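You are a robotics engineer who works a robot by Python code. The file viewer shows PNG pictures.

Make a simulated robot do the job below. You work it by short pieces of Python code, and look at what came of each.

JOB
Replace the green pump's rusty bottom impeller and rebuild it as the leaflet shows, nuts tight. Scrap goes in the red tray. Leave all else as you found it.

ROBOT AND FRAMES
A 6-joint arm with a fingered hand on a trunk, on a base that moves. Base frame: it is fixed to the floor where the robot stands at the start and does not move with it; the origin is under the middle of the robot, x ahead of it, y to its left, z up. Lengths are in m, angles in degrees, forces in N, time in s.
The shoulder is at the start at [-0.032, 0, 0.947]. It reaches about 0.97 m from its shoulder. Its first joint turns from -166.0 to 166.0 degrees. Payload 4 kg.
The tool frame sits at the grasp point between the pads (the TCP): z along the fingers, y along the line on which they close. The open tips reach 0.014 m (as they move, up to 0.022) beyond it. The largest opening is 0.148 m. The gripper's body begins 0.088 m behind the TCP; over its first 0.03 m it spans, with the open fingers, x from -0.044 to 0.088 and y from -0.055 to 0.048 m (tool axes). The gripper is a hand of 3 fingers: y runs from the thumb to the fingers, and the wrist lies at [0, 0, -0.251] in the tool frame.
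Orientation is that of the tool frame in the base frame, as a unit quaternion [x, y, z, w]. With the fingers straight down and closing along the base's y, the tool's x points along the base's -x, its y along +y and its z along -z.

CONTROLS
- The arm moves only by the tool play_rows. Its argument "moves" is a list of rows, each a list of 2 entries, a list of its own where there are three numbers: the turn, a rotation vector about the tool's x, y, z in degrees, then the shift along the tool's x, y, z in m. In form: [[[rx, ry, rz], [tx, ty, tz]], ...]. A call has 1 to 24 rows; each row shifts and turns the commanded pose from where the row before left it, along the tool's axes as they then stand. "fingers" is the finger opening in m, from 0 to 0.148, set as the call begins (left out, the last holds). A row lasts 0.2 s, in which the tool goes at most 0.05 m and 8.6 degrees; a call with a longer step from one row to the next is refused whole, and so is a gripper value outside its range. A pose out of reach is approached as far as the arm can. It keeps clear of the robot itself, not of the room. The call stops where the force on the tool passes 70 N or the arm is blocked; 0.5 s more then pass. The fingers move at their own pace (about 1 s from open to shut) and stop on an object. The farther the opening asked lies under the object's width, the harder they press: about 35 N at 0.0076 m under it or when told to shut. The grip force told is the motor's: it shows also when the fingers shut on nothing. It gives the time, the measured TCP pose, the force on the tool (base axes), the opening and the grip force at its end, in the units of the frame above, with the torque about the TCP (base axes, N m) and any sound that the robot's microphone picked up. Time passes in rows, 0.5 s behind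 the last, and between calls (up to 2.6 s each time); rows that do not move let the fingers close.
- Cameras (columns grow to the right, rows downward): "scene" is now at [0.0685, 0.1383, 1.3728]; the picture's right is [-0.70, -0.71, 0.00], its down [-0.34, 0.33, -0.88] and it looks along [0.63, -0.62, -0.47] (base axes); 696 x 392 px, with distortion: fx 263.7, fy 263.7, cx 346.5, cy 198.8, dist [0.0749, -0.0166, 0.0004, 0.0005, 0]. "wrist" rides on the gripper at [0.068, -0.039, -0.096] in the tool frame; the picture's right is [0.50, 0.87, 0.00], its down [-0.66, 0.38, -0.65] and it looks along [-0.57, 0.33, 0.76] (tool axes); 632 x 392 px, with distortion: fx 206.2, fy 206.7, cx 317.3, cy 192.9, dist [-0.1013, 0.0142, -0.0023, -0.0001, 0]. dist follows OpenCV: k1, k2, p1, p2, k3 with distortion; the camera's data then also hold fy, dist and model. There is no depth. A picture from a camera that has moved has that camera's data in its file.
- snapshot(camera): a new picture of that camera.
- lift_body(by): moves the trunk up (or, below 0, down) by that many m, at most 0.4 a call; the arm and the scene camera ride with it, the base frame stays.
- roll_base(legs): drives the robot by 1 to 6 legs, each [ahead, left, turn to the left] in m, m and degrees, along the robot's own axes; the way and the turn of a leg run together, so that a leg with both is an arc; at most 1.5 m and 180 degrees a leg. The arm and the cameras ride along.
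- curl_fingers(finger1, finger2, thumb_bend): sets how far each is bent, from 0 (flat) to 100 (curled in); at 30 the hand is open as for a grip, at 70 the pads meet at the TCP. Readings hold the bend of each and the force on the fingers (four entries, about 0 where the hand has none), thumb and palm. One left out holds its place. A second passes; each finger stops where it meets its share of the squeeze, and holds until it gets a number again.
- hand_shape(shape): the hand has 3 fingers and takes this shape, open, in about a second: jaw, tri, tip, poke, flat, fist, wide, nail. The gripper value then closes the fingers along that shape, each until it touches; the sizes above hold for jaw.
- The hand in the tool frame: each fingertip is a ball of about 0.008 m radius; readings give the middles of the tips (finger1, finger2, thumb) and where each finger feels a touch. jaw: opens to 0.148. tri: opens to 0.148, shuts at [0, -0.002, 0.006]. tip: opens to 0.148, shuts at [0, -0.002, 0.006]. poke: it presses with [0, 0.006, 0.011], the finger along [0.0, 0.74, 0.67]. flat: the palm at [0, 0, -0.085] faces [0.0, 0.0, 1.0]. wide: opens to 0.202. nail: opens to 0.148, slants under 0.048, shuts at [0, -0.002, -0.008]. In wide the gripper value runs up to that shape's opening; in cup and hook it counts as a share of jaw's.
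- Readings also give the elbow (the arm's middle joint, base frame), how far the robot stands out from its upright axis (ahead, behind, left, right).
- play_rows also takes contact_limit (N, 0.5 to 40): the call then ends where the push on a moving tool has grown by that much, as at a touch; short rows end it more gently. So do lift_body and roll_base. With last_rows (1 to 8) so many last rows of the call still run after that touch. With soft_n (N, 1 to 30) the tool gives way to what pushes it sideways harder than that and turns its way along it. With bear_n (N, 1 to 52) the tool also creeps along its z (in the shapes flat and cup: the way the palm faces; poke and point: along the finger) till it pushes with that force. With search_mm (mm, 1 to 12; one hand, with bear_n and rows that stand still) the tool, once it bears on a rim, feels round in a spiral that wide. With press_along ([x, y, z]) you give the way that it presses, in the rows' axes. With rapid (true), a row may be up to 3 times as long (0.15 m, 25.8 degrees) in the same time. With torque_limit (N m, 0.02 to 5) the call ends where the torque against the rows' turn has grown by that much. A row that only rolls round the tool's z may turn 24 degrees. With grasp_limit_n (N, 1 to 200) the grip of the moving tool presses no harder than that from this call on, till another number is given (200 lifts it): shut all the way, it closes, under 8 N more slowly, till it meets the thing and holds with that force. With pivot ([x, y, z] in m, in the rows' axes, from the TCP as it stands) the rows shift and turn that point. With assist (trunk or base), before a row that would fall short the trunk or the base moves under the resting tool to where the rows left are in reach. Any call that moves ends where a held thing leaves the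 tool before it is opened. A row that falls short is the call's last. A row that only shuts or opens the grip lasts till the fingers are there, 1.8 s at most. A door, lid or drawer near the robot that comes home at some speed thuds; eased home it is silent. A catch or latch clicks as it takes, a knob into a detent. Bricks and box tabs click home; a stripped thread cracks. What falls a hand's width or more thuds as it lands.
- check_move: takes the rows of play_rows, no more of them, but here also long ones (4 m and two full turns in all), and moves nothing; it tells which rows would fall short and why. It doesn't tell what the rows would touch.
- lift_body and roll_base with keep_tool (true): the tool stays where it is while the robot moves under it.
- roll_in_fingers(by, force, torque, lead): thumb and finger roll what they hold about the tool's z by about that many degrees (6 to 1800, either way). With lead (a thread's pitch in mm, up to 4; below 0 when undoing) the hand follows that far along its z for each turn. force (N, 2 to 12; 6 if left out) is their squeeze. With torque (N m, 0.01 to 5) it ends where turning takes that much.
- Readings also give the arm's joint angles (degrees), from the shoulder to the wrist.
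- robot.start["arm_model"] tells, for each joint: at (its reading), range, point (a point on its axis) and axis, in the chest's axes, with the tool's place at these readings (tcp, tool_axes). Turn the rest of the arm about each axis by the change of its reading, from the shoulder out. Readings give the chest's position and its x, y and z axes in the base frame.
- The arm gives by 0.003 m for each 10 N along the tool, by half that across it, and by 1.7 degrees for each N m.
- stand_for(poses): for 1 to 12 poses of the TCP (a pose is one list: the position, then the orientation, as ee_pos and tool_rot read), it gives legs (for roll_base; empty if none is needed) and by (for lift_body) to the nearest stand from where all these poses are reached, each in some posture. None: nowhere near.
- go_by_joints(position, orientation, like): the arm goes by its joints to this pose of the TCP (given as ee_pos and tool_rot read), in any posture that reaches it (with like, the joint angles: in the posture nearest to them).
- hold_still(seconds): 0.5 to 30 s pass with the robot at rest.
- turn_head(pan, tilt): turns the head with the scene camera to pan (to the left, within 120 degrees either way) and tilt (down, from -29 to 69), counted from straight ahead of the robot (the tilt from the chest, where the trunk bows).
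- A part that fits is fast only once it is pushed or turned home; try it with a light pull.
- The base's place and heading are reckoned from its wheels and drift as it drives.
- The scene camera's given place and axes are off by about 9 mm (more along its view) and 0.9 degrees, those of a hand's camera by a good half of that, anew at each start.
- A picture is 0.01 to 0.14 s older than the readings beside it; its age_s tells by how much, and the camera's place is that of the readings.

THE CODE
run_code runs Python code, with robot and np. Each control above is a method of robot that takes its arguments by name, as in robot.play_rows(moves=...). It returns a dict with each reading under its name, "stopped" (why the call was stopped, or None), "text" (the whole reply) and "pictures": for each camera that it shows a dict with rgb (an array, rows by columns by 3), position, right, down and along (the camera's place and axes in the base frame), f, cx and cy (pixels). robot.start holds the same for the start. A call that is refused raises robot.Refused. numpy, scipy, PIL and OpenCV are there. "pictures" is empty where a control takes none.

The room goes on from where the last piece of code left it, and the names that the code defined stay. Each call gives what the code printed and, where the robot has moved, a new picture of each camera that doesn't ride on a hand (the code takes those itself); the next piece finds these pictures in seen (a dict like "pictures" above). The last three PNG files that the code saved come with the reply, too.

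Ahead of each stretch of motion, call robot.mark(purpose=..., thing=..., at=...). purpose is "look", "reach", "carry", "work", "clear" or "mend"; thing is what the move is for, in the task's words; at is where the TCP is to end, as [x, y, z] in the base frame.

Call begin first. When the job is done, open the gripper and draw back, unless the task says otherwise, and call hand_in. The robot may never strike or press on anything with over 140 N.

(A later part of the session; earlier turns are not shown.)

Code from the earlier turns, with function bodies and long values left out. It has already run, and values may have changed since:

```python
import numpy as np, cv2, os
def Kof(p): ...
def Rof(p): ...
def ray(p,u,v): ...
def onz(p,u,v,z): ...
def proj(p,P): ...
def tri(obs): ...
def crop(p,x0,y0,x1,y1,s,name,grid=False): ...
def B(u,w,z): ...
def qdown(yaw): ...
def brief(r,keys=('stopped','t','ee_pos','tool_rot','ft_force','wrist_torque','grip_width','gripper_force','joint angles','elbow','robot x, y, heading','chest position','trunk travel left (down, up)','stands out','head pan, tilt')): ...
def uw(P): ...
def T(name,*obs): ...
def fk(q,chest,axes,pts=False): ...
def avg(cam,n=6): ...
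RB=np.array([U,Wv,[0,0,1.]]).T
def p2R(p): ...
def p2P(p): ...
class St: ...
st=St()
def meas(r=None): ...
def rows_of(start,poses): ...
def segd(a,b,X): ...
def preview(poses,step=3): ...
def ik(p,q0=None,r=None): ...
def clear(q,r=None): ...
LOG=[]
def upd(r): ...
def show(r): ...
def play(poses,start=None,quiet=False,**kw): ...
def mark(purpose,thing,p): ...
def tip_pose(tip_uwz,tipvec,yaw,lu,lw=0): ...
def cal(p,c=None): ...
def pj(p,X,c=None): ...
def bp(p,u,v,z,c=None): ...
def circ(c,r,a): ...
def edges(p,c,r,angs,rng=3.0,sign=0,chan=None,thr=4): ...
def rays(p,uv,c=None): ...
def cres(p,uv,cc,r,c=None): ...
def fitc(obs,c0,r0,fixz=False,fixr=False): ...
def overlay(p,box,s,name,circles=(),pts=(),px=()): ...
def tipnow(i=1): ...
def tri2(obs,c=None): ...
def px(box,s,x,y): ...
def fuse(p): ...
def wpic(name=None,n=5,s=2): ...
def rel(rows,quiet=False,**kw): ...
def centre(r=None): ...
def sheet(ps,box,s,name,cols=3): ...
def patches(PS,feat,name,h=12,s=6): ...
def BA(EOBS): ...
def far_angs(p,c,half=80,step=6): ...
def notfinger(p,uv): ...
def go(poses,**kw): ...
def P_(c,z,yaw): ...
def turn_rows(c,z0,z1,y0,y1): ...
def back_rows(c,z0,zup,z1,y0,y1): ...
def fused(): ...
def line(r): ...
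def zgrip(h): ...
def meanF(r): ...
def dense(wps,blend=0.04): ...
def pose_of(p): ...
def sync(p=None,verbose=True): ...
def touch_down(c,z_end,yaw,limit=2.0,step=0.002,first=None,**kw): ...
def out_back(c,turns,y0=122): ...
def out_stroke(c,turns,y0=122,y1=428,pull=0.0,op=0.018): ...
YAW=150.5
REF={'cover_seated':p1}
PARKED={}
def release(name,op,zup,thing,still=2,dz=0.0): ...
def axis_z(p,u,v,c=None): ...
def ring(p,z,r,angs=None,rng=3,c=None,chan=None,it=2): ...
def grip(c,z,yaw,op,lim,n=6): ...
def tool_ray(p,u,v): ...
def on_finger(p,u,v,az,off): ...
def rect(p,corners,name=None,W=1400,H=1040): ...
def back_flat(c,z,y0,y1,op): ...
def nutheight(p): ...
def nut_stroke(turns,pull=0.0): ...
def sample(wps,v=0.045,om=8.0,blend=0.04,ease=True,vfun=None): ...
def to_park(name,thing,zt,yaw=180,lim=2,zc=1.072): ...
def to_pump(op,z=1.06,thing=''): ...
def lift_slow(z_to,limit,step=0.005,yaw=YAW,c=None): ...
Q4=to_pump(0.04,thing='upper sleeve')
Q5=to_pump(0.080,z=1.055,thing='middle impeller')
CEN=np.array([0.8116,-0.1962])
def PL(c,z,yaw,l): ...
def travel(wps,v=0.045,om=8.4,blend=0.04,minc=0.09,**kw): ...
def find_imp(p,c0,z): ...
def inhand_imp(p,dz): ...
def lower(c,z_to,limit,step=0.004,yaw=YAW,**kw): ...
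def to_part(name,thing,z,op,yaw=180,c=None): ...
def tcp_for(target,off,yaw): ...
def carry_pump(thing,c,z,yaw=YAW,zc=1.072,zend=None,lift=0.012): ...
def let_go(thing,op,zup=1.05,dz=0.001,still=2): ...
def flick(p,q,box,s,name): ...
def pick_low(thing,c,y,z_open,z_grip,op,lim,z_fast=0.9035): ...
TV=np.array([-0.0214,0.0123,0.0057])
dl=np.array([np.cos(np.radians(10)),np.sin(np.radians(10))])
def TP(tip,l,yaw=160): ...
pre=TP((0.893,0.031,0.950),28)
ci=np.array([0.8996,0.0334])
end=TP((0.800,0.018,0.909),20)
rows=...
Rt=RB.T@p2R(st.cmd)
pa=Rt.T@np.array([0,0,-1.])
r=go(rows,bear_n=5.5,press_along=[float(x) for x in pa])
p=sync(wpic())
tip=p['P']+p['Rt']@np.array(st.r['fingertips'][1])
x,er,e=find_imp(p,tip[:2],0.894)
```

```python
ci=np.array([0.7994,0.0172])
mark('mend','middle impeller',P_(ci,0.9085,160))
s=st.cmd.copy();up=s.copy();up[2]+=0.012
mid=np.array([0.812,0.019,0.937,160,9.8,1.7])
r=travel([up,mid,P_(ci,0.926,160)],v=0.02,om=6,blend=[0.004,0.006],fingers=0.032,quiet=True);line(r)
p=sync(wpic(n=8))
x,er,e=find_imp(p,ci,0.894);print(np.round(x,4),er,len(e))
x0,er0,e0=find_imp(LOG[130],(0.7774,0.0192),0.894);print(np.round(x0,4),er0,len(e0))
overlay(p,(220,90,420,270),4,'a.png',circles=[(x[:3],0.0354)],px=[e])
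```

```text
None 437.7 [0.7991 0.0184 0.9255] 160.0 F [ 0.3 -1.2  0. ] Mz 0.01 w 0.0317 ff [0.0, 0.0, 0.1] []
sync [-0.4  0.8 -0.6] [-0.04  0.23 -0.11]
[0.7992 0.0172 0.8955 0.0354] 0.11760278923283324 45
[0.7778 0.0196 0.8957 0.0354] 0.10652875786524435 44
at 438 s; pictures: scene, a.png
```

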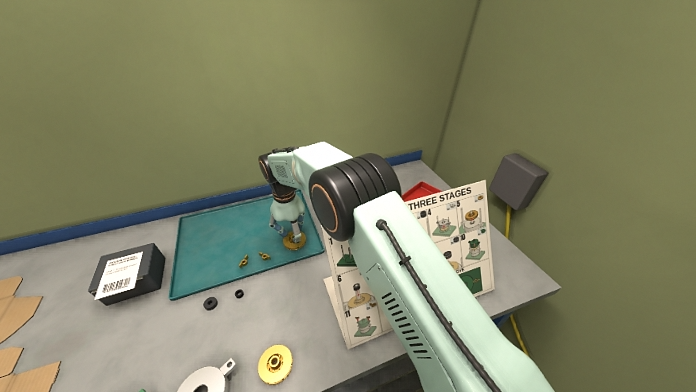

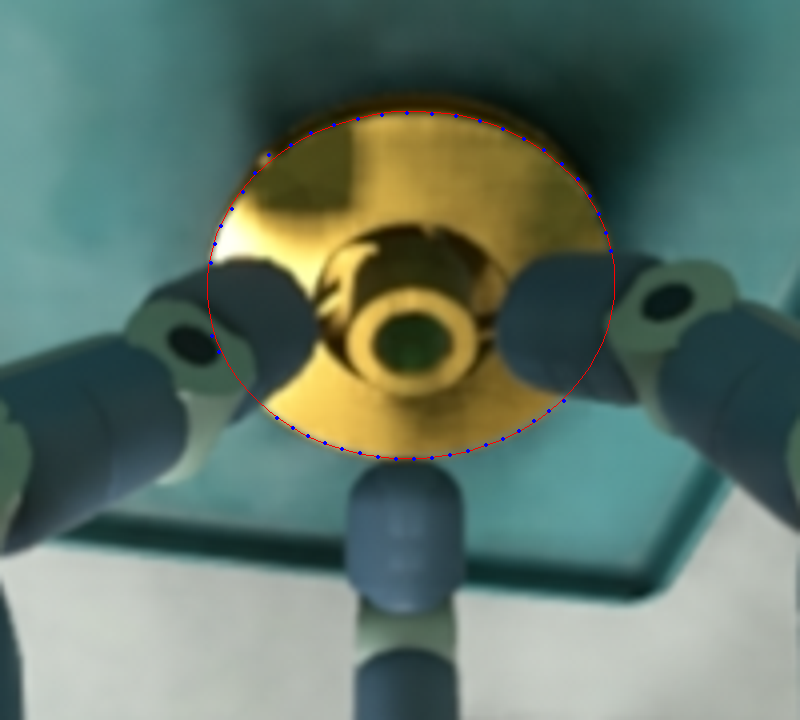

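```python
ci=np.array([0.7991,0.0171])
mark('mend','middle impeller',P_(ci,0.908,160))
r=touch_down(ci,0.904,160,limit=2,first=0.916,quiet=True);line(r)
z=st.cmd[2];print(z)
r=grip(ci,z-0.002,160,0.010,14,n=5)
p=wpic(n=6)
print(LOG[132]['r']['text'])
sheet([p,LOG[132]],(240,110,400,260),5,'a.png',cols=2)
```

```text
stopped in row 8: the force on the tool changed by as much as was asked; the commanded pose now lies on the row's line, as far along as the tool got 439.8 [0.7997 0.0167 0.9095] 160.0 F [-0.5  0.2  0.7] Mz 0.01 w 0.0318 ff [0.1, 0.5, 0.0] []
0.9094797650708306
stop: None t 440.9 pose [0.7995 0.0166 0.9067] [160.   -0.2   0.1] F [-0.6 -0.8  0.8] M [-0.01 -0.01  0.02] w 0.0235 gf 10.0 bend [67.0, 66.0, 64.0] ff [6.1, 7.2, 0.1, 0.0, 7.3, 0.1] q [-13.4, 55.9, 0.0, 57.8, -1.4, 60.8, 123.4]
    mean force: [-0.22, 0.05, 0.44] | touch: [[0.0097, 0.0038, 0.004], [-0.0097, 0.0031, 0.0052], [-0.0001, -0.0119, 0.0044]] | joints allow a turn about the tool's z of: [50.0, -290.0]
   tips [[0.0133, 0.0079, 0.0046], [-0.0127, 0.0077, 0.0043], [0.0003, -0.0158, 0.0038]] (array([ 0.0004, -0.0004]), 0.015380850287792382) [-0.2231 -0.0333  0.44  ]
t: 365.6
ee_pos: [0.7311, -0.2639, 0.9097]
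tool_rot: [0.936, -0.352, 0.001, 0.0]
ft_force: [0.8, -0.4, 2.7]
mean force: [0.96, -0.55, 3.55]
wrist_torque: [-0.01, -0.05, -0.01]
grip_width: 0.0187
gripper_force: 13.8
shape: jaw
bend: [67.0, 66.0, 65.0]
finger forces: [12.8, 10.9, 0.0, 0.0, 14.8, 0.1]
fingertips: [[0.013, 0.0077, 0.0048], [-0.0127, 0.0083, 0.0053], [-0.0008, -0.0162, 0.0057]]
touch: [[0.0085, 0.0038, 0.0064], [-0.0092, 0.0051, 0.0054], [0.0, -0.0122, 0.0074]]
joint angles: [-14.0, 51.8, 0.0, 66.3, -1.6, 56.1, 124.0]
elbow: [0.424, -0.2247, 1.3181]
joints allow a turn about the tool's z of: [40.0, -290.0]
trunk travel left (down, up): [-0.298, 0.019]
robot x, y, heading: [0.1099, -0.18, -21.8]
stands out: [0.716, 0.26, 0.357, 0.26]
chest position: [0.0649, -0.1639, 1.1546]
chest axes: [[0.9227, -0.3717, -0.102], [0.3737, 0.9276, 0.0001], [0.0946, -0.0382, 0.9948]]
head pan, tilt: [-19.9, 42.1]
at 441 s; pictures: scene, a.png
```

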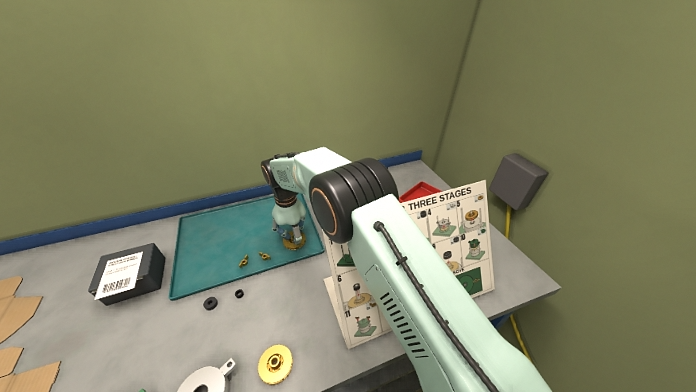

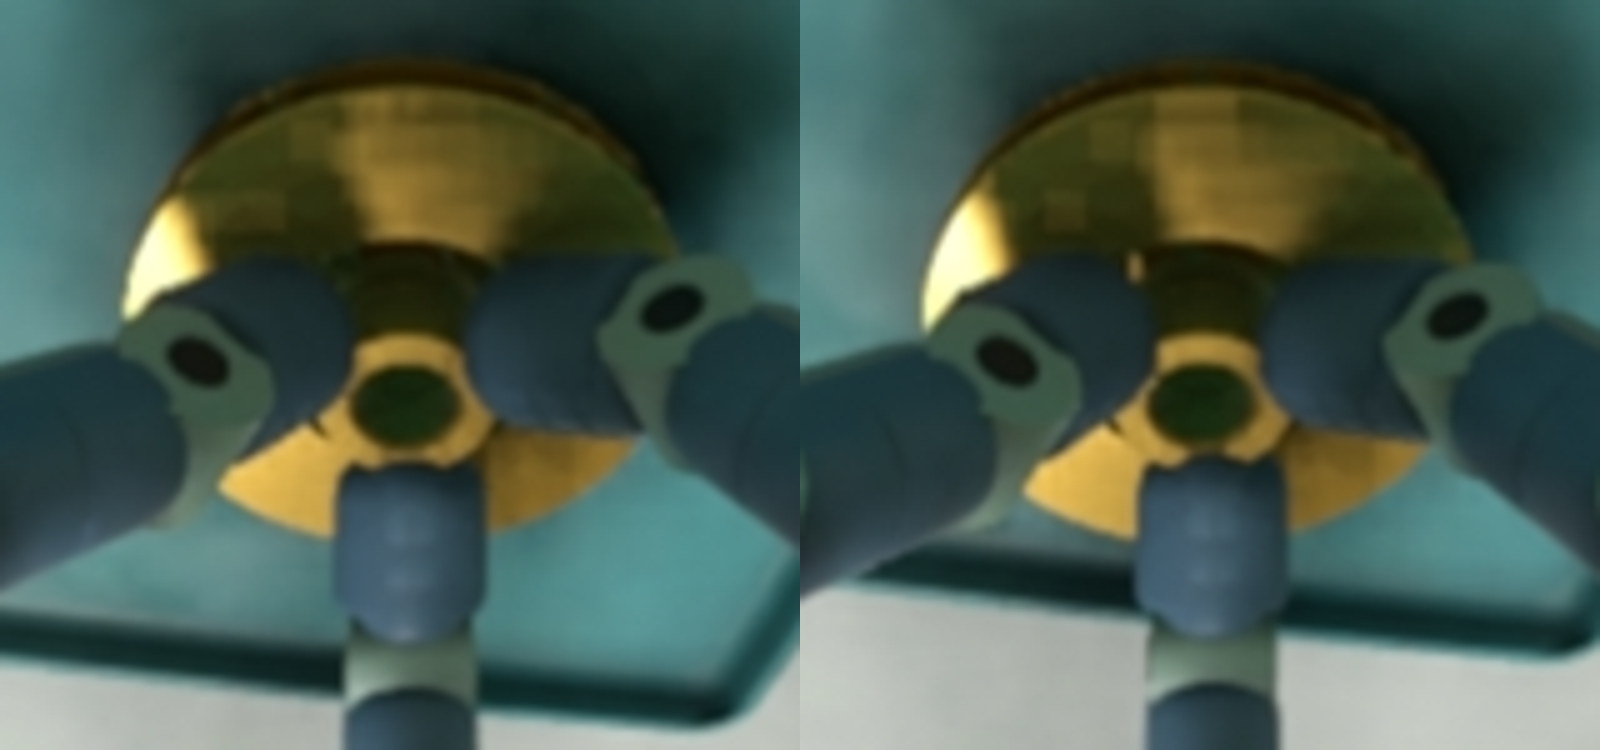

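```python
def hub_check(p):
    x,er,e=find_imp(p,p['P'],p['P'][2]-0.014);o=p['Rt'].T@(x[:3]-p['P']);return o,x,er,len(e)
cT=np.array([0.8113,-0.1972])
mark('carry','middle impeller',P_(cT,0.969,YAW))
s=st.cmd.copy()
r=go([s]+[P_(s[:2],s[2]+h,160) for h in (0.003,0.008,0.014,0.018)]);p=sync(wpic())
print(hub_check(p),hub_check(LOG[133]))
ok=r['stopped'] is None and hub_check(p)[0][2]<0.0165 and r['gripper_force']>11
if ok:
    r=travel([P_(s[:2],1.075,YAW+5),P_(cT,1.075,YAW),P_(cT,1.045,YAW)],v=0.032,blend=[0.05,0.02],quiet=True);line(r)
    p=sync(wpic(n=8));print(np.round(st.cmd,4),hub_check(p),hub_check(LOG[134]),hub_check(LOG[135]),hub_check(LOG[136]))
sheet([p,LOG[134]],(240,100,400,250),5,'a.png',cols=2)
```

```text
stop: None t 442.4 pose [0.7992 0.0158 0.9244] [160.   -0.2   0.1] F [ 0.5  0.4 -1.5] M [-0.01 -0.   -0.02] w 0.0225 gf 13.5 bend [67.0, 67.0, 64.0] ff [8.8, 10.1, 0.0, 0.0, 11.2, 0.1] q [-13.4, 54.5, 0.0, 57.7, -1.4, 62.3, 123.4]
    touch: [[0.0092, 0.0042, 0.0049], [-0.0098, 0.0046, 0.0037], [-0.0004, -0.011, 0.0048]] | joints allow a turn about the tool's z of: [50.0, -290.0]
sync [ 0.1 -0.5 -0.5] [-0.03 -0.25  0.09]
(array([ 0.0015, -0.0021,  0.012 ]), array([0.8012, 0.0181, 0.913 , 0.0354]), 0.2520980036482129, 38) (array([ 0.0008, -0.0016,  0.013 ]), array([0.7793, 0.0201, 0.9117, 0.0354]), 0.204538710301079, 37)
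None 445.7 [ 0.8118 -0.196   1.0463] 150.5 F [-0.9 -0.  -1.2] Mz 0.03 w 0.0224 ff [7.8, 9.8, 11.7] []
sync [0.1 0.9 1.5] [-0.04 -0.06 -0.16]
[  0.8114  -0.1963   1.0465 150.4619  -0.0567  -0.165 ] (array([ 0.0027, -0.0028,  0.0091]), array([ 0.8151, -0.1953,  1.0374,  0.0354]), 0.31223095460788597, 30) (array([ 0.0003, -0.002 ,  0.0138]), array([ 0.8113, -0.1959,  1.0334,  0.0354]), 0.3118800071488584, 31) (array([ 0.0004, -0.0017,  0.0157]), array([ 0.8112, -0.1954,  0.9931,  0.0354]), 0.3229008290599675, 36) (array([ 0.0005, -0.002 ,  0.0136]), array([ 0.8129, -0.1967,  0.9239,  0.0354]), 0.17742248900040614, 43)
at 446 s; pictures: scene, a.png
```

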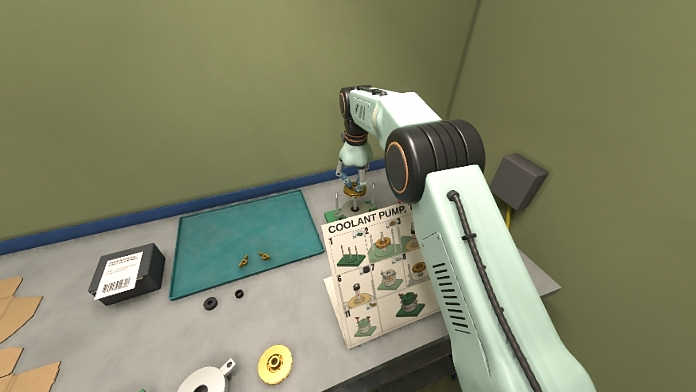

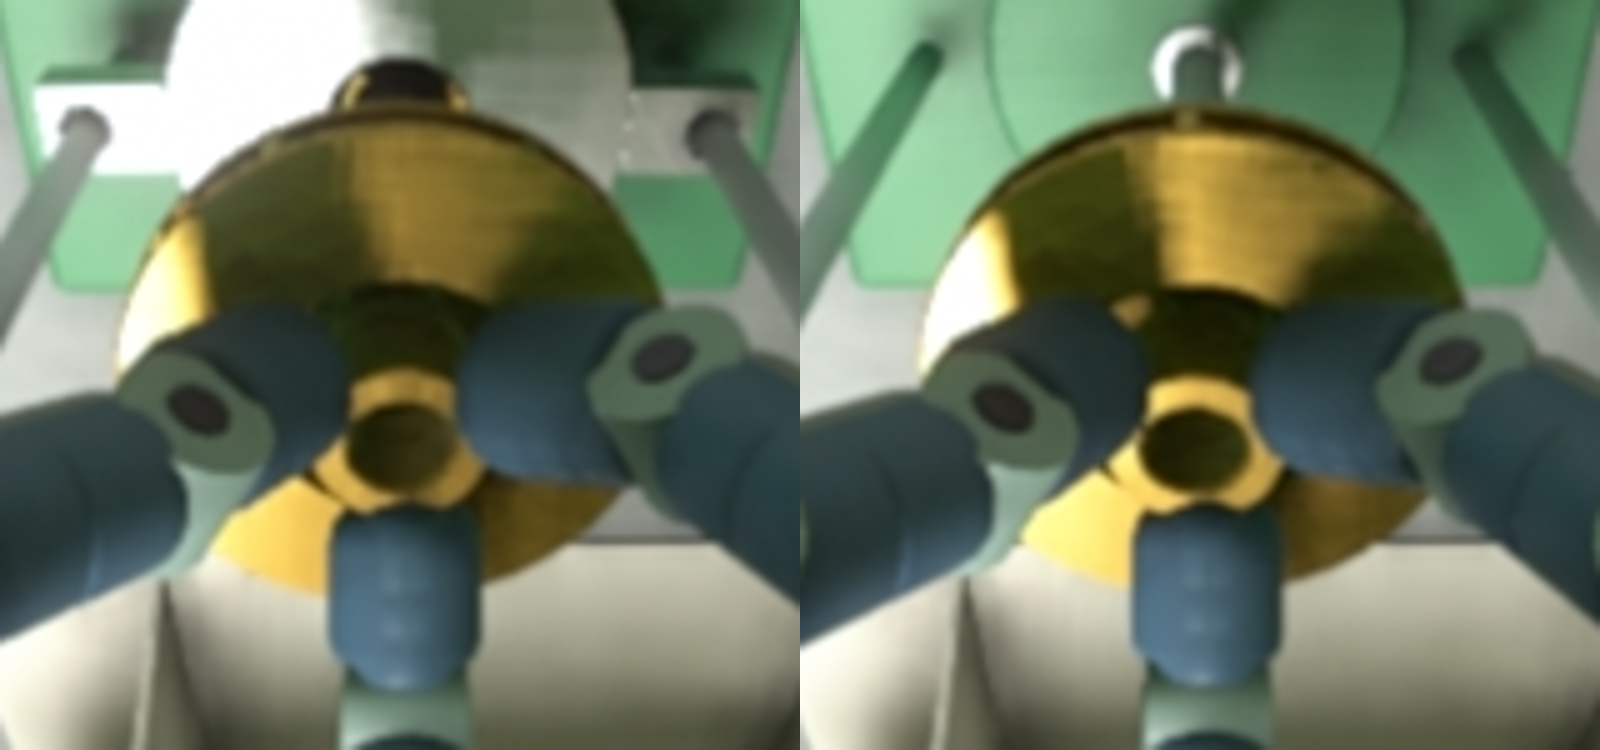

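```python
cT=np.array([0.8116,-0.1972])
r=go([P_(cT,1.043,YAW)]+[P_(cT,z,YAW) for z in np.arange(1.039,1.006,-0.004)],contact_limit=5);
p=wpic();print(np.round(pose_of(p),4),hub_check(p))
sheet([p,LOG[135]],(240,100,400,250),5,'a.png',cols=2)
```

```text
stop: stopped in row 10: the force on the tool changed by as much as was asked; the commanded pose now lies on the row's line, as far along as the tool got t 448.5 pose [ 0.813  -0.198   1.0102] [150.5  -0.   -0.2] F [1.1 0.7 0.5] M [ 0.    0.   -0.01] w 0.0181 gf 14.2 bend [71.0, 70.0, 66.0] ff [7.9, 9.4, 0.0, 0.0, 7.8, 0.0] q [5.3, 48.7, 0.0, 54.3, 0.4, 71.2, 113.5]
    touch: [[0.0036, 0.0013, 0.0017], [-0.0065, 0.0016, 0.0035], [-0.0011, -0.0058, 0.0031]] | joints allow a turn about the tool's z of: [60.0, -280.0] | stopped in row 10: the force on the tool changed by as much as was asked; the commanded pose now lies on the row's line, as far along as the tool got
[  0.8125  -0.1979   1.0107 150.432   -0.0529  -0.1707] (array([-0.0025,  0.0023,  0.0204]), array([ 0.8092, -0.1987,  0.9903,  0.0354]), 0.2228550315180114, 5)
at 448 s; pictures: scene, a.png
```

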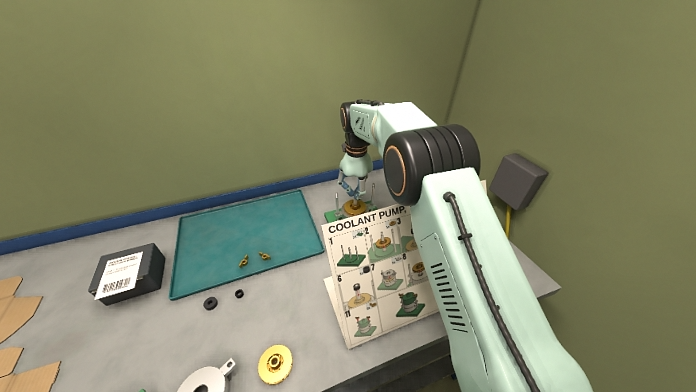

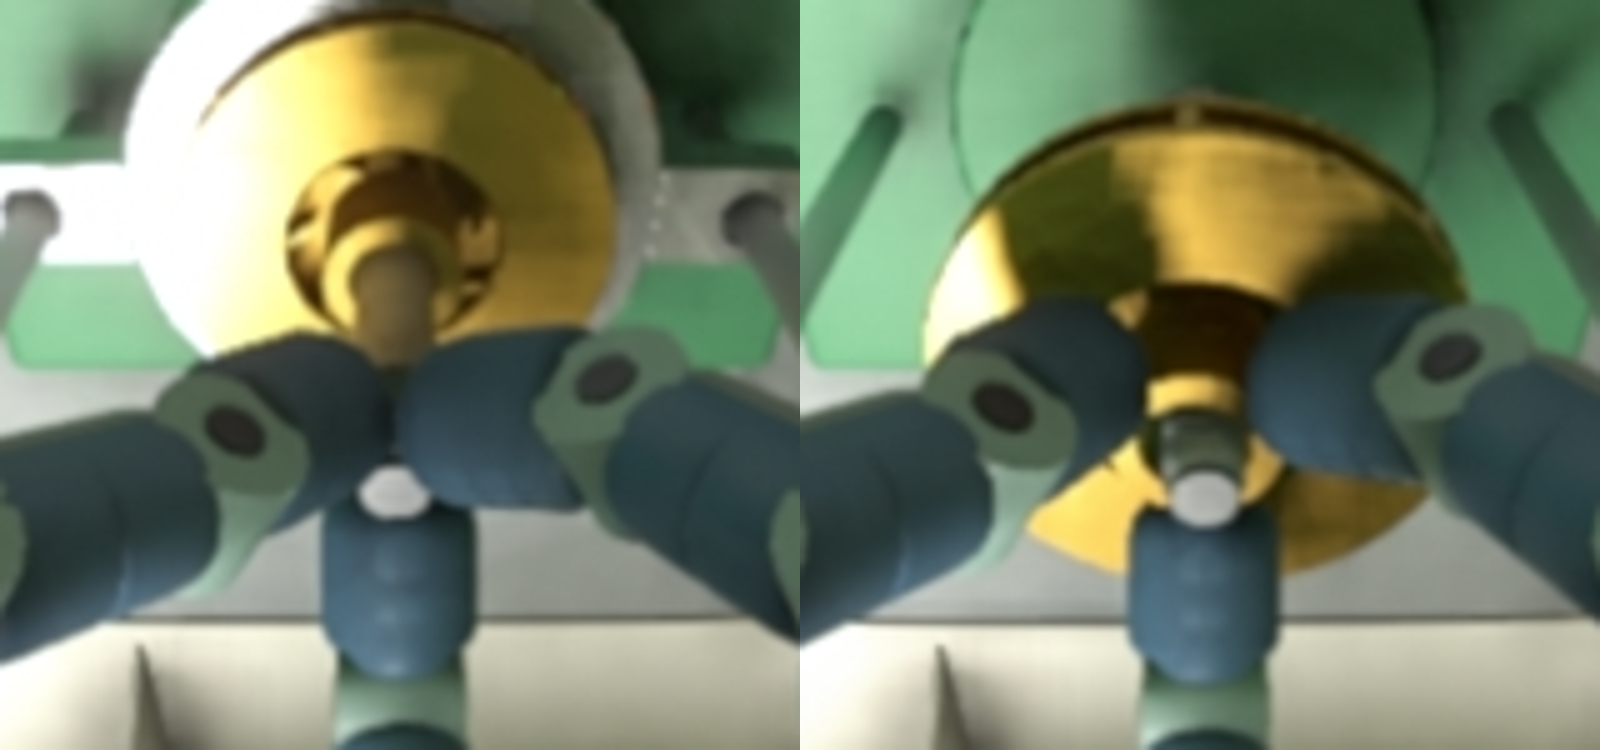

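```python
pb=p
R4=let_go('middle impeller',0.038,zup=1.052,dz=0.0)
for nm in ['Q2','Q3','Q4','Q5','Q6','Q7','Q8']:
    if nm in globals(): print(nm,np.round(pose_of(globals()[nm]),4),globals()[nm]['r']['t'])
def ringfit(p,z,r,angs=None,chan=None):
    c,rr,e,er=ring(p,z,r,angs=angs,chan=chan);return np.round(c,4),round(rr,4),len(e),round(er,2)
for q in (pb,R4,Q5):
    x,er,e=find_imp(q,CEN,0.9547);print(np.round(x,4),er,len(e))
sheet([R4,Q5],(220,30,420,210),4,'a.png',cols=2)
```

```text
None 449.9 [ 0.8121 -0.1982  1.0509] 150.5 F [-0.4  0.   0.8] Mz 0.04 w 0.0381 ff [0.0, 0.0, 0.0] []
sync [-0.6 -0.3 -0.9] [0.03 0.07 0.34]
Q2 [  0.8134  -0.1937   1.0534 150.4314  -0.0734   0.2714] 222.6
Q3 [  0.8123  -0.1974   1.0595 150.3207  -0.1846   0.013 ] 241.8
Q4 [  0.8101  -0.1967   1.0607 150.4021   0.2917  -0.0508] 260.9
Q5 [  0.8122  -0.1972   1.0569 150.5791  -0.1316  -0.2047] 277.5
Q6 [  0.8105  -0.1957   1.0606 150.7245   0.2104   0.0371] 298.1
Q7 [  0.8098  -0.1974   1.0602 150.4012   0.1411  -0.046 ] 320.4
Q8 [  0.8138  -0.1974   1.0544 150.4848  -0.0572   0.1992] 337.6
[ 0.8117 -0.1962  0.9528  0.0354] 0.12956961059172253 32
[ 0.813  -0.1947  0.9604  0.0354] 0.4289339481029948 46
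[ 0.8118 -0.1956  0.9551  0.0354] 0.20595165053819559 45
at 450 s; pictures: scene, a.png
```

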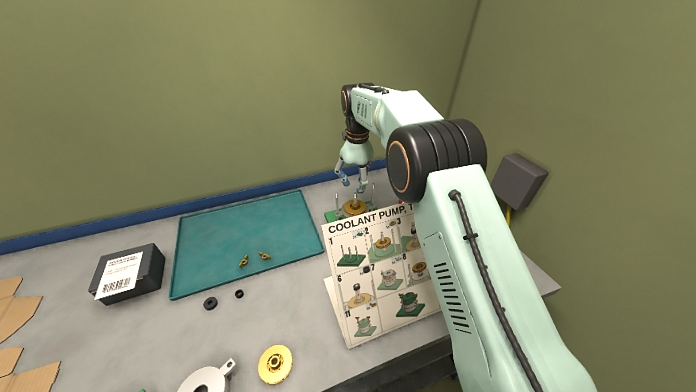

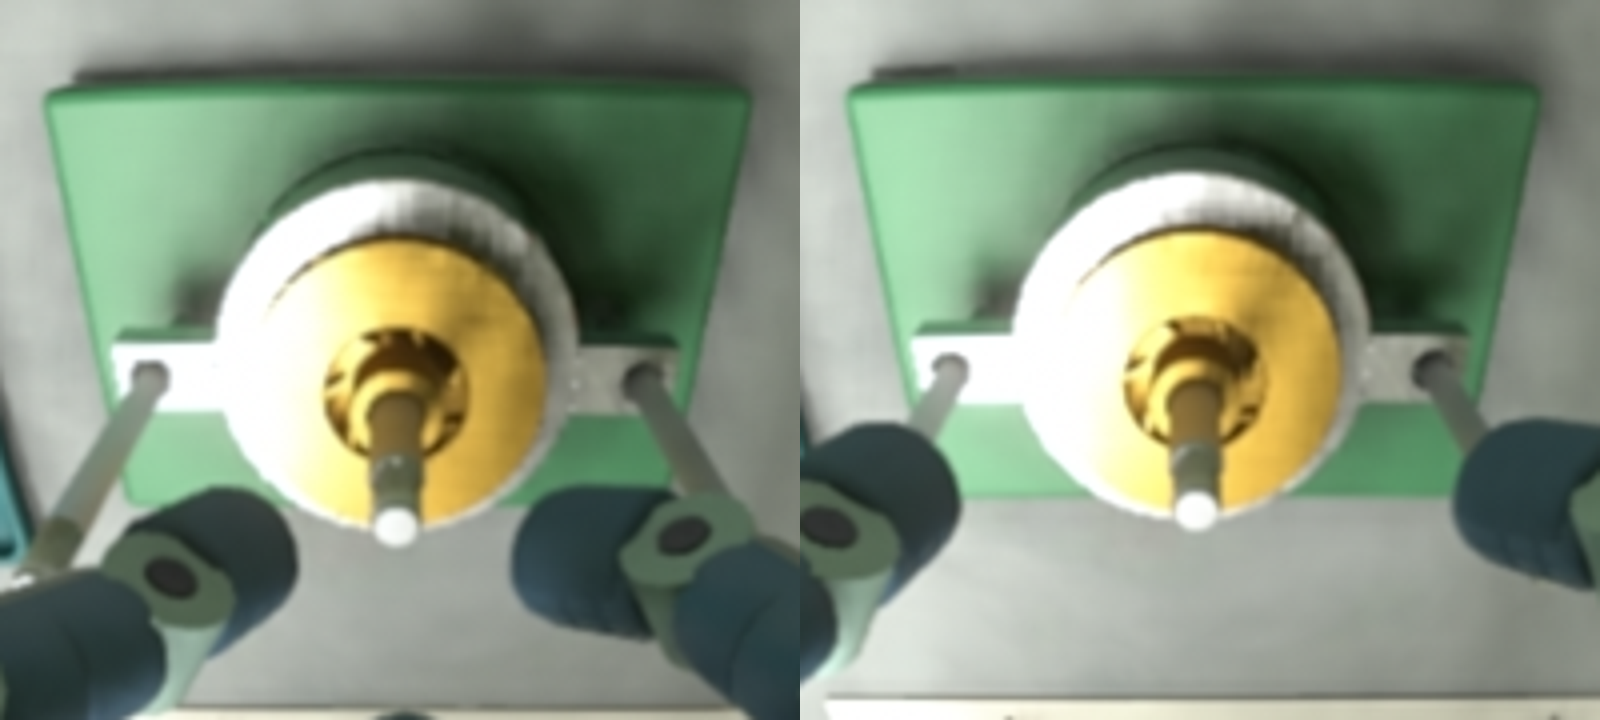

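```python
p=to_part('sl2','upper sleeve',0.925,0.036)
pa=PARKED['sl2']['after']
def darkblob(p,X,z,R=14):
    u,v=pj(p,np.r_[X[:2],z])[0];g=p['rgb'].astype(float).mean(2);yy,xx=np.mgrid[:392,:632]
    m=((xx-u)**2+(yy-v)**2<R*R*2.2);w=np.clip(75-g,0,30)*m;return (xx*w).sum()/w.sum(),(yy*w).sum()/w.sum()
for q in (p,pa):
    uv=darkblob(q,PARKED['sl2']['pose'],0.8875);print(uv,np.round(bp(q,*uv,0.8875),4))
sheet([p,pa],(250,110,390,230),5,'a.png',cols=2)
print(np.round(st.cmd,4),PARKED['sl2']['pose'],centre(PARKED['sl2']['pic']['r']))
```

```text
None 453.0 [0.6686 0.1896 0.9237] 180.2 F [-1.3  0.3  0. ] Mz 0.02 w 0.0365 ff [0.1, 0.0, 0.0] []
sync [-2.7 -0.9 -1.1] [ 0.16  0.06 -0.37]
(np.float64(320.2852791725095), np.float64(155.84329247146454)) [0.6731 0.1921 0.8875]
(np.float64(321.87200570932106), np.float64(158.36522589052996)) [0.6736 0.1921 0.8875]
[  0.6687   0.1891   0.9239 180.1627   0.0603  -0.3694] [  0.6714   0.19     0.8951 179.9304  -0.0082   0.0798] (array([-0.0001, -0.0005]), 0.014806788692378323)
at 453 s; pictures: scene, a.png
```

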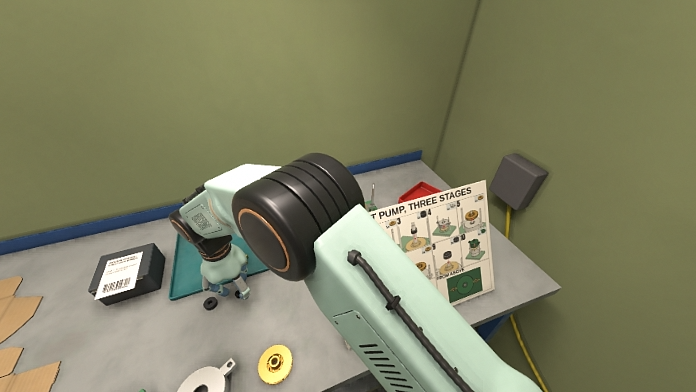

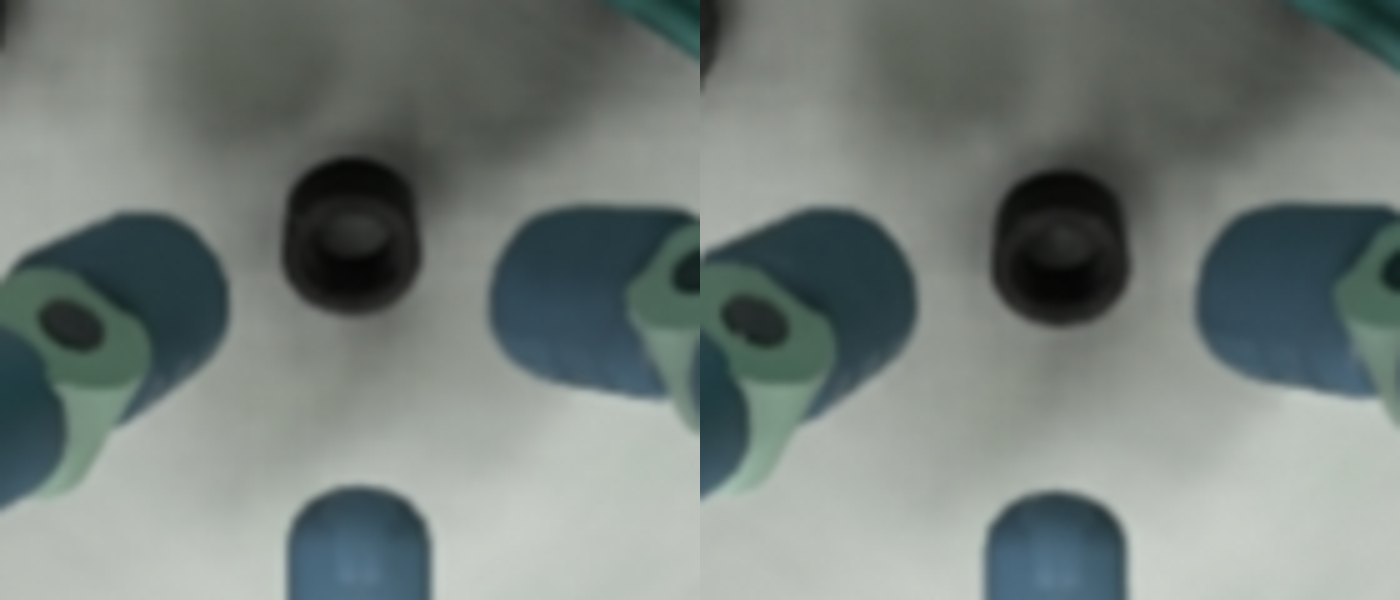

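```python
def pick_touch(thing,c,y,z_exp,op,lim,dz=0.0015,n=6):
    mark('reach',thing,P_(c,z_exp-dz,y))
    s=st.cmd;zf=z_exp+0.007
    r=go(list(sample([s,P_(c,(s[2]+zf)/2,y),P_(c,zf,y)],v=0.014,blend=0.003)),quiet=True);line(r)
    sync(wpic(n=1))
    r=touch_down(c,z_exp-0.005,y,limit=2,quiet=True);line(r)
    z=fused()[2];st.cmd=P_(c,z,y)
    r=grip(c,z-dz,y,op,lim,n=n)
    return wpic(n=8)
p2=pick_touch('upper sleeve',np.array([0.6724,0.1913]),180,0.8955,0.010,10,n=5)
sheet([p2,PARKED['sl2']['pic']],(260,140,380,240),6,'a.png',cols=2)
print(np.round(pose_of(p2),4))
```

```text
None 453.9 [0.6737 0.1913 0.9027] 180.3 F [-0.7  0.2  0.2] Mz -0.04 w 0.0365 ff [0.0, 0.0, 0.0] []
sync [ 0.9 -0.2  0.1] [ 0.23 -0.22  0.32]
stopped in row 7: the force on the tool changed by as much as was asked; the commanded pose now lies on the row's line, as far along as the tool got 455.7 [0.6733 0.193  0.8951] 179.7 F [-0.2 -0.7  0.2] Mz -0.02 w 0.0365 ff [0.0, 0.4, 0.0] []
stop: None t 456.8 pose [0.6741 0.1913 0.8944] [179.7   0.3   0.2] F [0.5 0.2 2. ] M [ 0.01 -0.02 -0.04] w 0.0184 gf 9.9 bend [66.0, 67.0, 65.0] ff [10.2, 8.1, 0.1, 0.0, 7.9, 0.0] q [-32.4, 49.2, 0.0, 76.1, -4.2, 49.4, 124.6]
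    mean force: [-0.23, 0.09, 3.08] | touch: [[0.0103, 0.0056, 0.0059], [-0.0079, 0.0062, 0.0063], [0.0008, -0.0088, 0.005]] | joints allow a turn about the tool's z of: [40.0, -290.0]
   tips [[0.0135, 0.0077, 0.0048], [-0.0138, 0.0073, 0.0056], [-0.0001, -0.0146, 0.0045]] (array([-0.    ,  0.0007]), 0.01526659840427987) [-0.247   0.0004  3.08  ]
[  0.6743   0.1923   0.8948 179.7051   0.3223   0.1755]
at 457 s; pictures: scene, a.png
```

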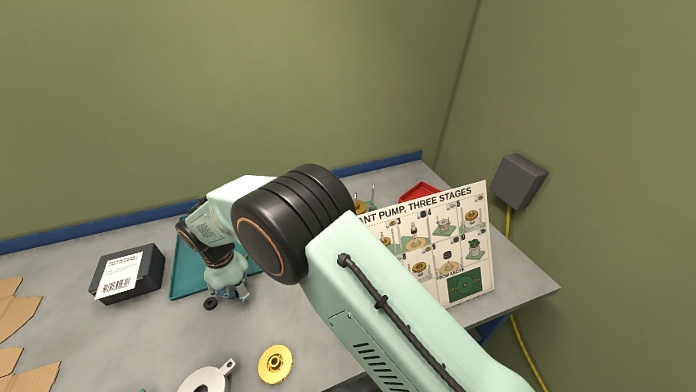

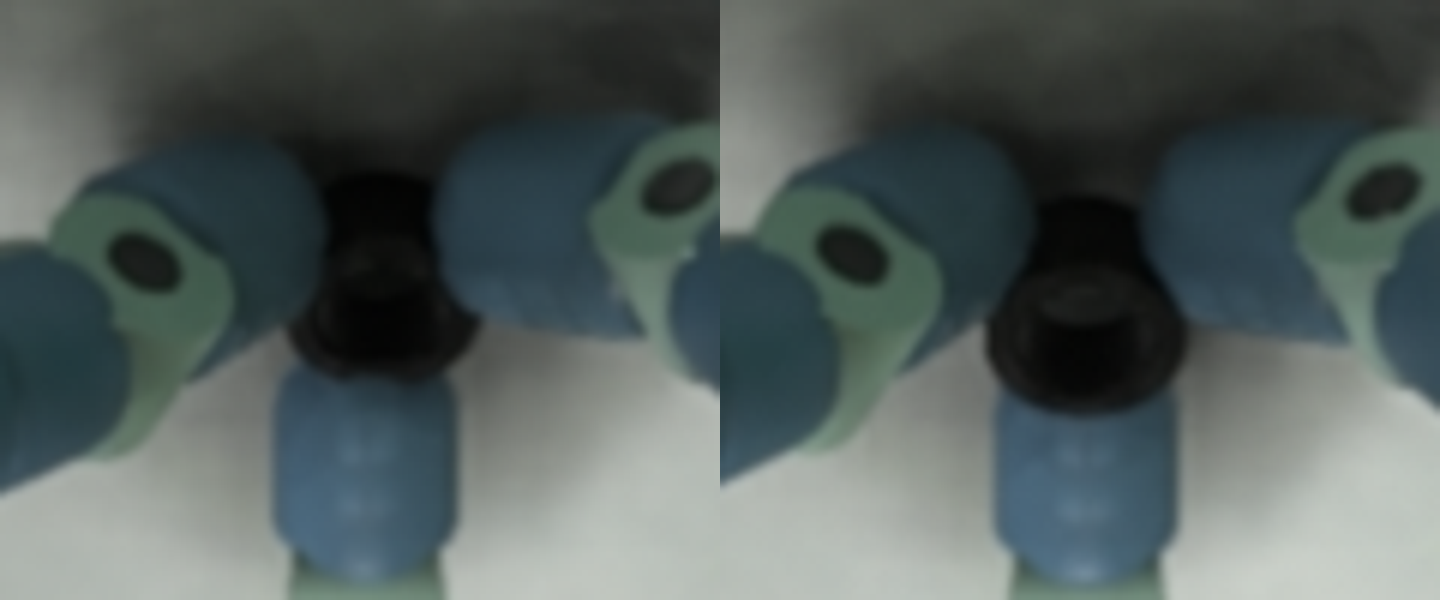

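```python
cT=np.array([0.8118,-0.1962])
p=carry_pump('upper sleeve',cT,1.0345,zend=0.98)
print(np.round(st.cmd,4),centre(),st.r['fingertips'])
pp=[q for q in LOG if q['r']['t']==390.5][0];print(np.round(pose_of(pp),4))
sheet([p,pp],(270,130,370,230),7,'a.png',cols=2)
```

```text
None 460.4 [ 0.81   -0.1961  1.0345] 150.4 F [-0.2  0.2  0.8] Mz -0.01 w 0.0178 ff [9.6, 7.0, 8.0] []
sync [-1.9  0.1  0.2] [-0.18 -0.17 -0.01]
[  0.8099  -0.1961   1.0347 150.3164  -0.1702  -0.0146] (array([ 0.0016, -0.0001]), 0.01460243566814313) [[0.0146, 0.0066, 0.0051], [-0.0115, 0.0063, 0.0051], [-0.0001, -0.0146, 0.0045]]
[  0.8128  -0.196    1.0338 150.3789  -0.0929  -0.0889]
at 460 s; pictures: scene, a.png
```

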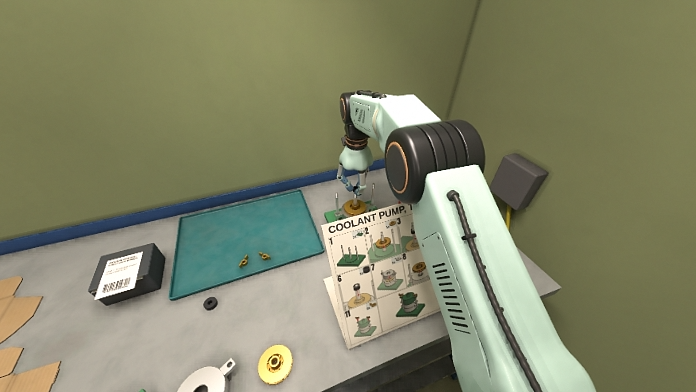

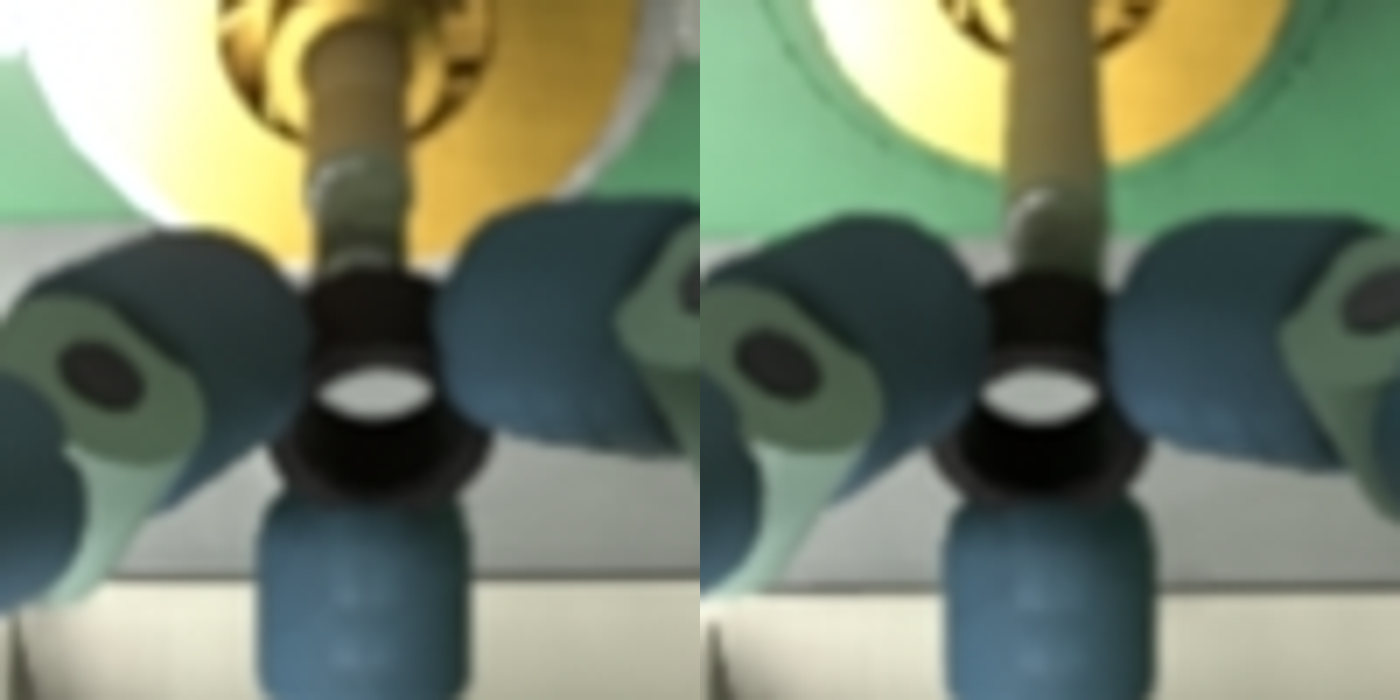

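```python
cT=np.array([0.8118,-0.1947])
mark('carry','upper sleeve',P_(cT,0.98,YAW))
r=go([P_(cT,1.033,YAW)]+[P_(cT,z,YAW) for z in np.arange(1.029,1.000,-0.004)],contact_limit=4,quiet=True);line(r)
p=wpic();print(np.round(pose_of(p),4),centre())
F=RB.T@np.array(r['ft_force'])
if r['stopped'] is None and np.hypot(*F[:2])<4:
    cT=cT+0.00025*F[:2]
    r=lower(cT,0.9765,5,step=0.004,quiet=True);line(r)
    p=wpic();print(np.round(pose_of(p),4),centre())
sheet([p,REF['sl2_seated']],(240,110,400,280),5,'a.png',cols=2)
```

```text
stopped in row 9: the force on the tool changed by as much as was asked; the commanded pose now lies on the row's line, as far along as the tool got 462.7 [ 0.8127 -0.1943  1.0072] 150.5 F [-2.7  0.8  1.8] Mz 0.01 w 0.0163 ff [9.0, 9.3, 7.4] []
[  0.8123  -0.1946   1.0071 150.3666   0.392   -0.2089] (array([0.0017, 0.0009]), 0.014242738548354866)
at 463 s; pictures: scene, a.png
```

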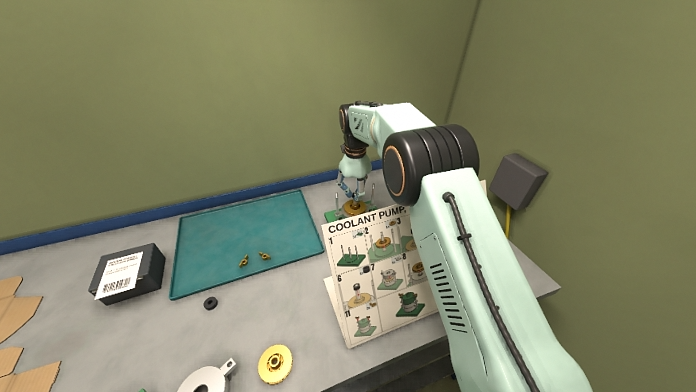

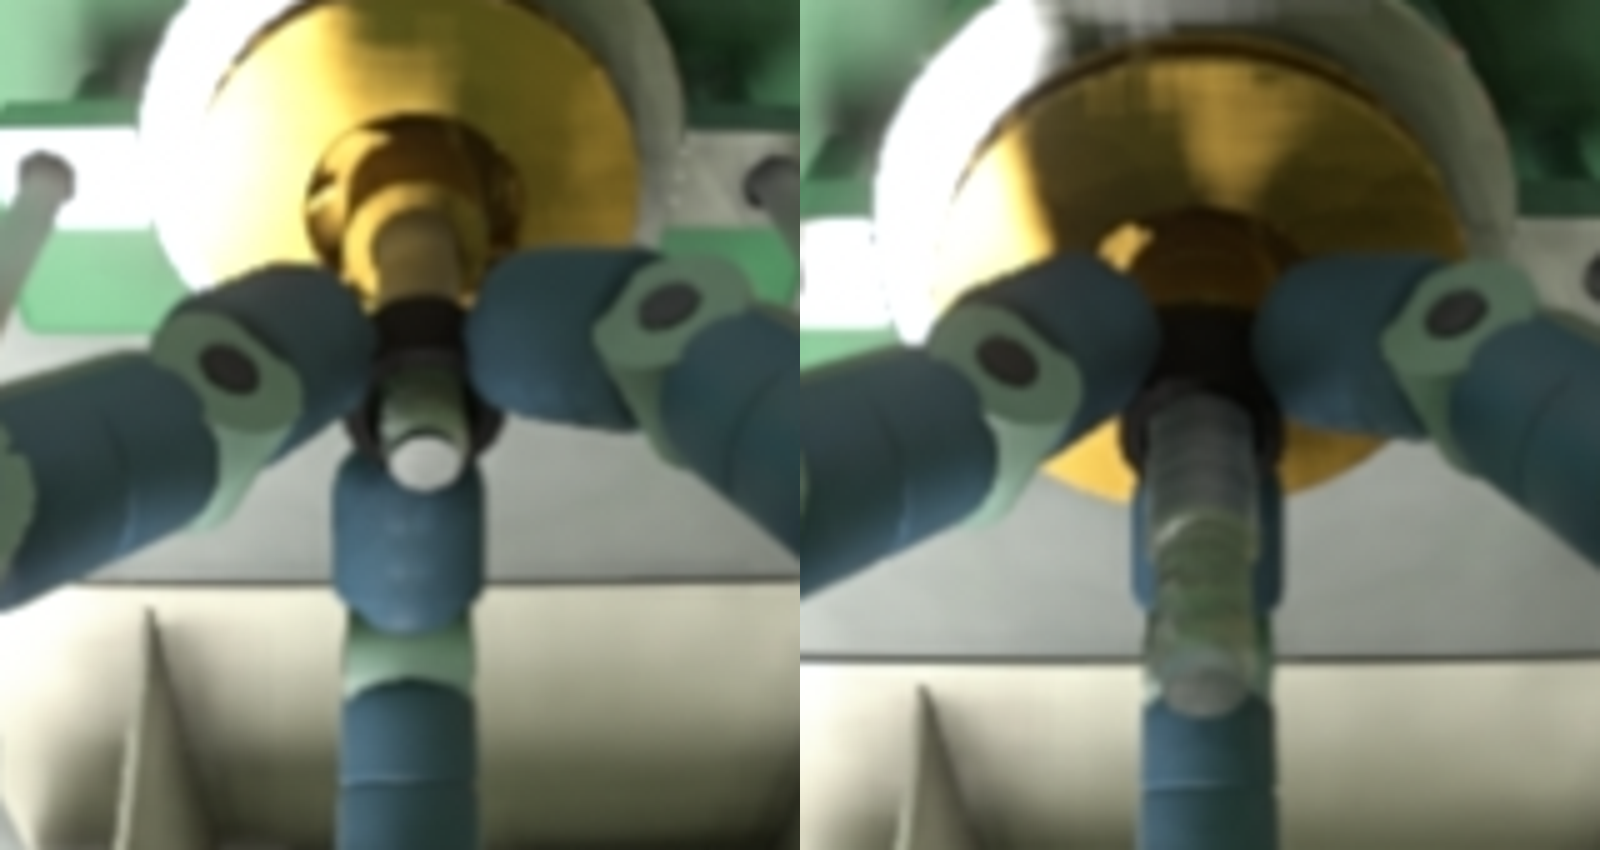

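```python
st.cmd=P_(cT,1.007,YAW)
cT=np.array([0.8108,-0.1945])
r=lower(cT,0.9760,6,step=0.004,quiet=True);line(r)
p=wpic();print(np.round(pose_of(p),4),centre())
sheet([p,REF['sl2_seated']],(240,110,400,280),5,'a.png',cols=2)
```

```text
None 464.6 [ 0.8116 -0.1943  0.9782] 150.5 F [-3.4  1.3  2.7] Mz -0.01 w 0.0168 ff [9.9, 8.7, 8.2] []
[  0.8116  -0.1942   0.978  150.3556   0.3985  -0.165 ] (array([0.0005, 0.0018]), 0.014965349591678223)
at 465 s; pictures: scene, a.png
```

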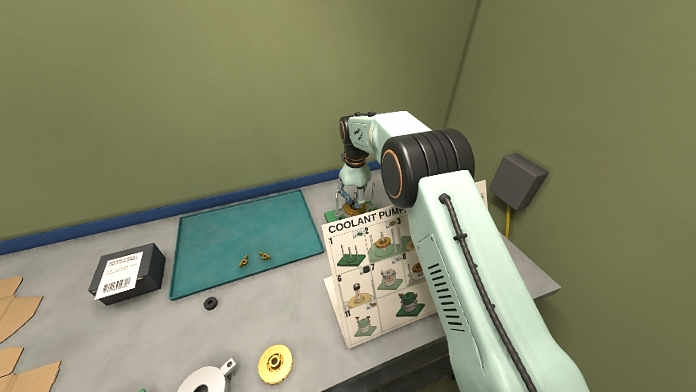

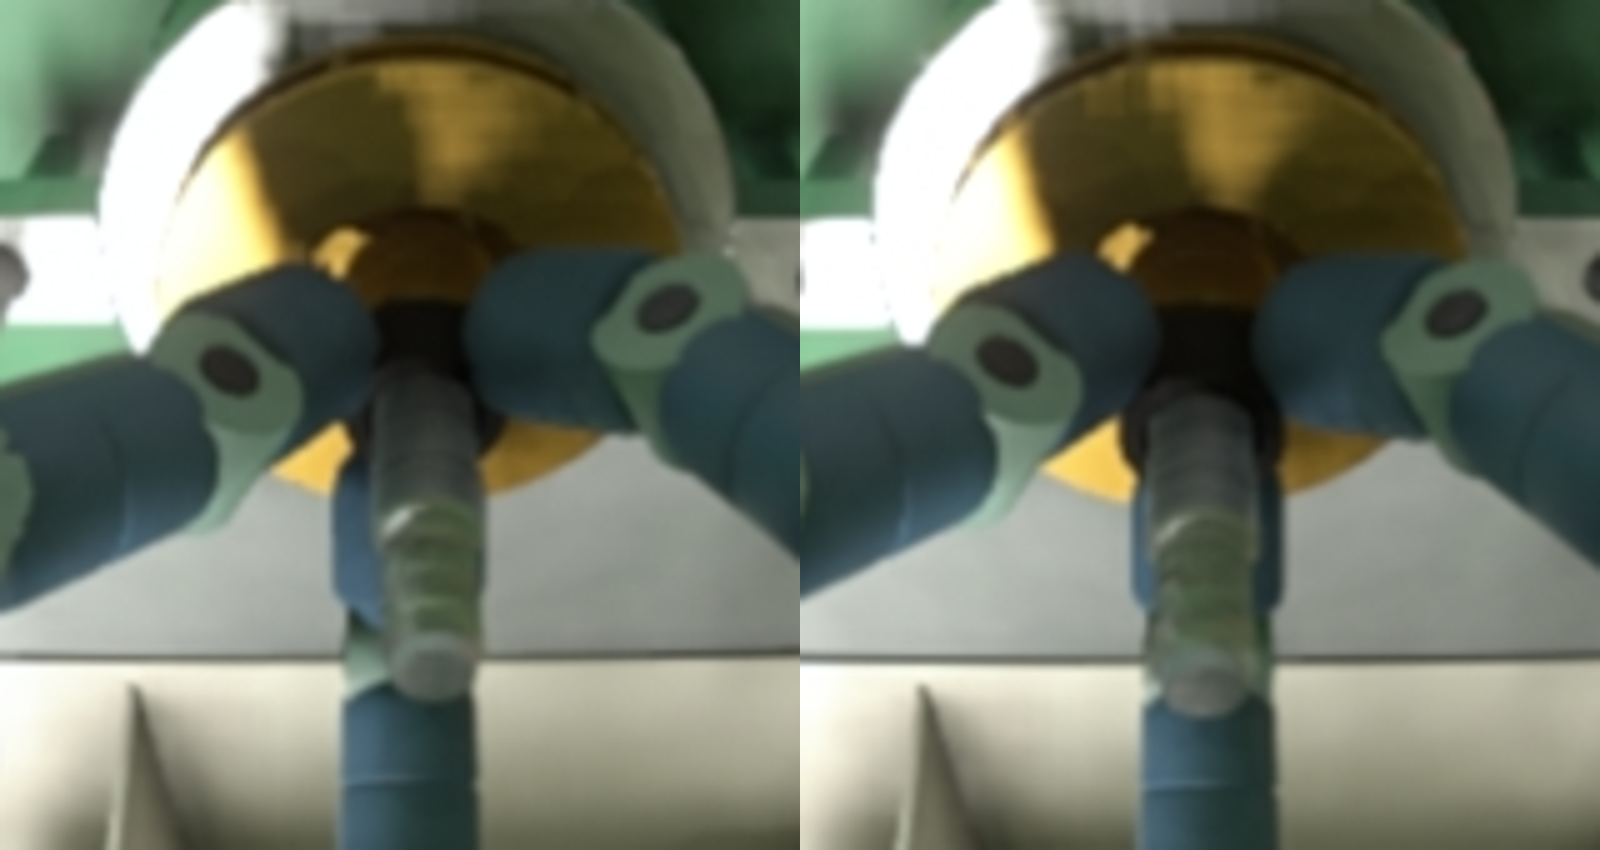

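```python
R5=let_go('upper sleeve',0.038,zup=1.052)
p=to_part('casing2','upper casing',0.955,0.108)
sheet([R5,Q4],(220,30,420,210),4,'a.png',cols=2)
sheet([p,PARKED['casing2']['after']],(200,60,440,260),3.3,'b.png',cols=2)
print(np.round(st.cmd,4),np.round(pose_of(PARKED['casing2']['after']),4))
```

```text
None 466.3 [ 0.8135 -0.195   1.0504] 150.4 F [-0.1 -0.3  0. ] Mz 0.0 w 0.0397 ff [0.0, 0.0, 0.0] []
sync [ 1.5 -0.3 -1.2] [-0.04 -0.06  0.01]
None 470.1 [0.4691 0.2664 0.9562] 180.0 F [ 0.4 -0.2  0.7] Mz 0.03 w 0.1037 ff [0.1, 0.0, 0.1] []
sync [-0.7 -0.1  1.3] [-0.03 -0.04  0.06]
[  0.4693   0.2662   0.9563 179.9708  -0.041    0.0605] [  0.4691   0.2653   0.955  180.0613  -0.0861  -0.3111]
at 470 s; pictures: scene, a.png, b.png
```

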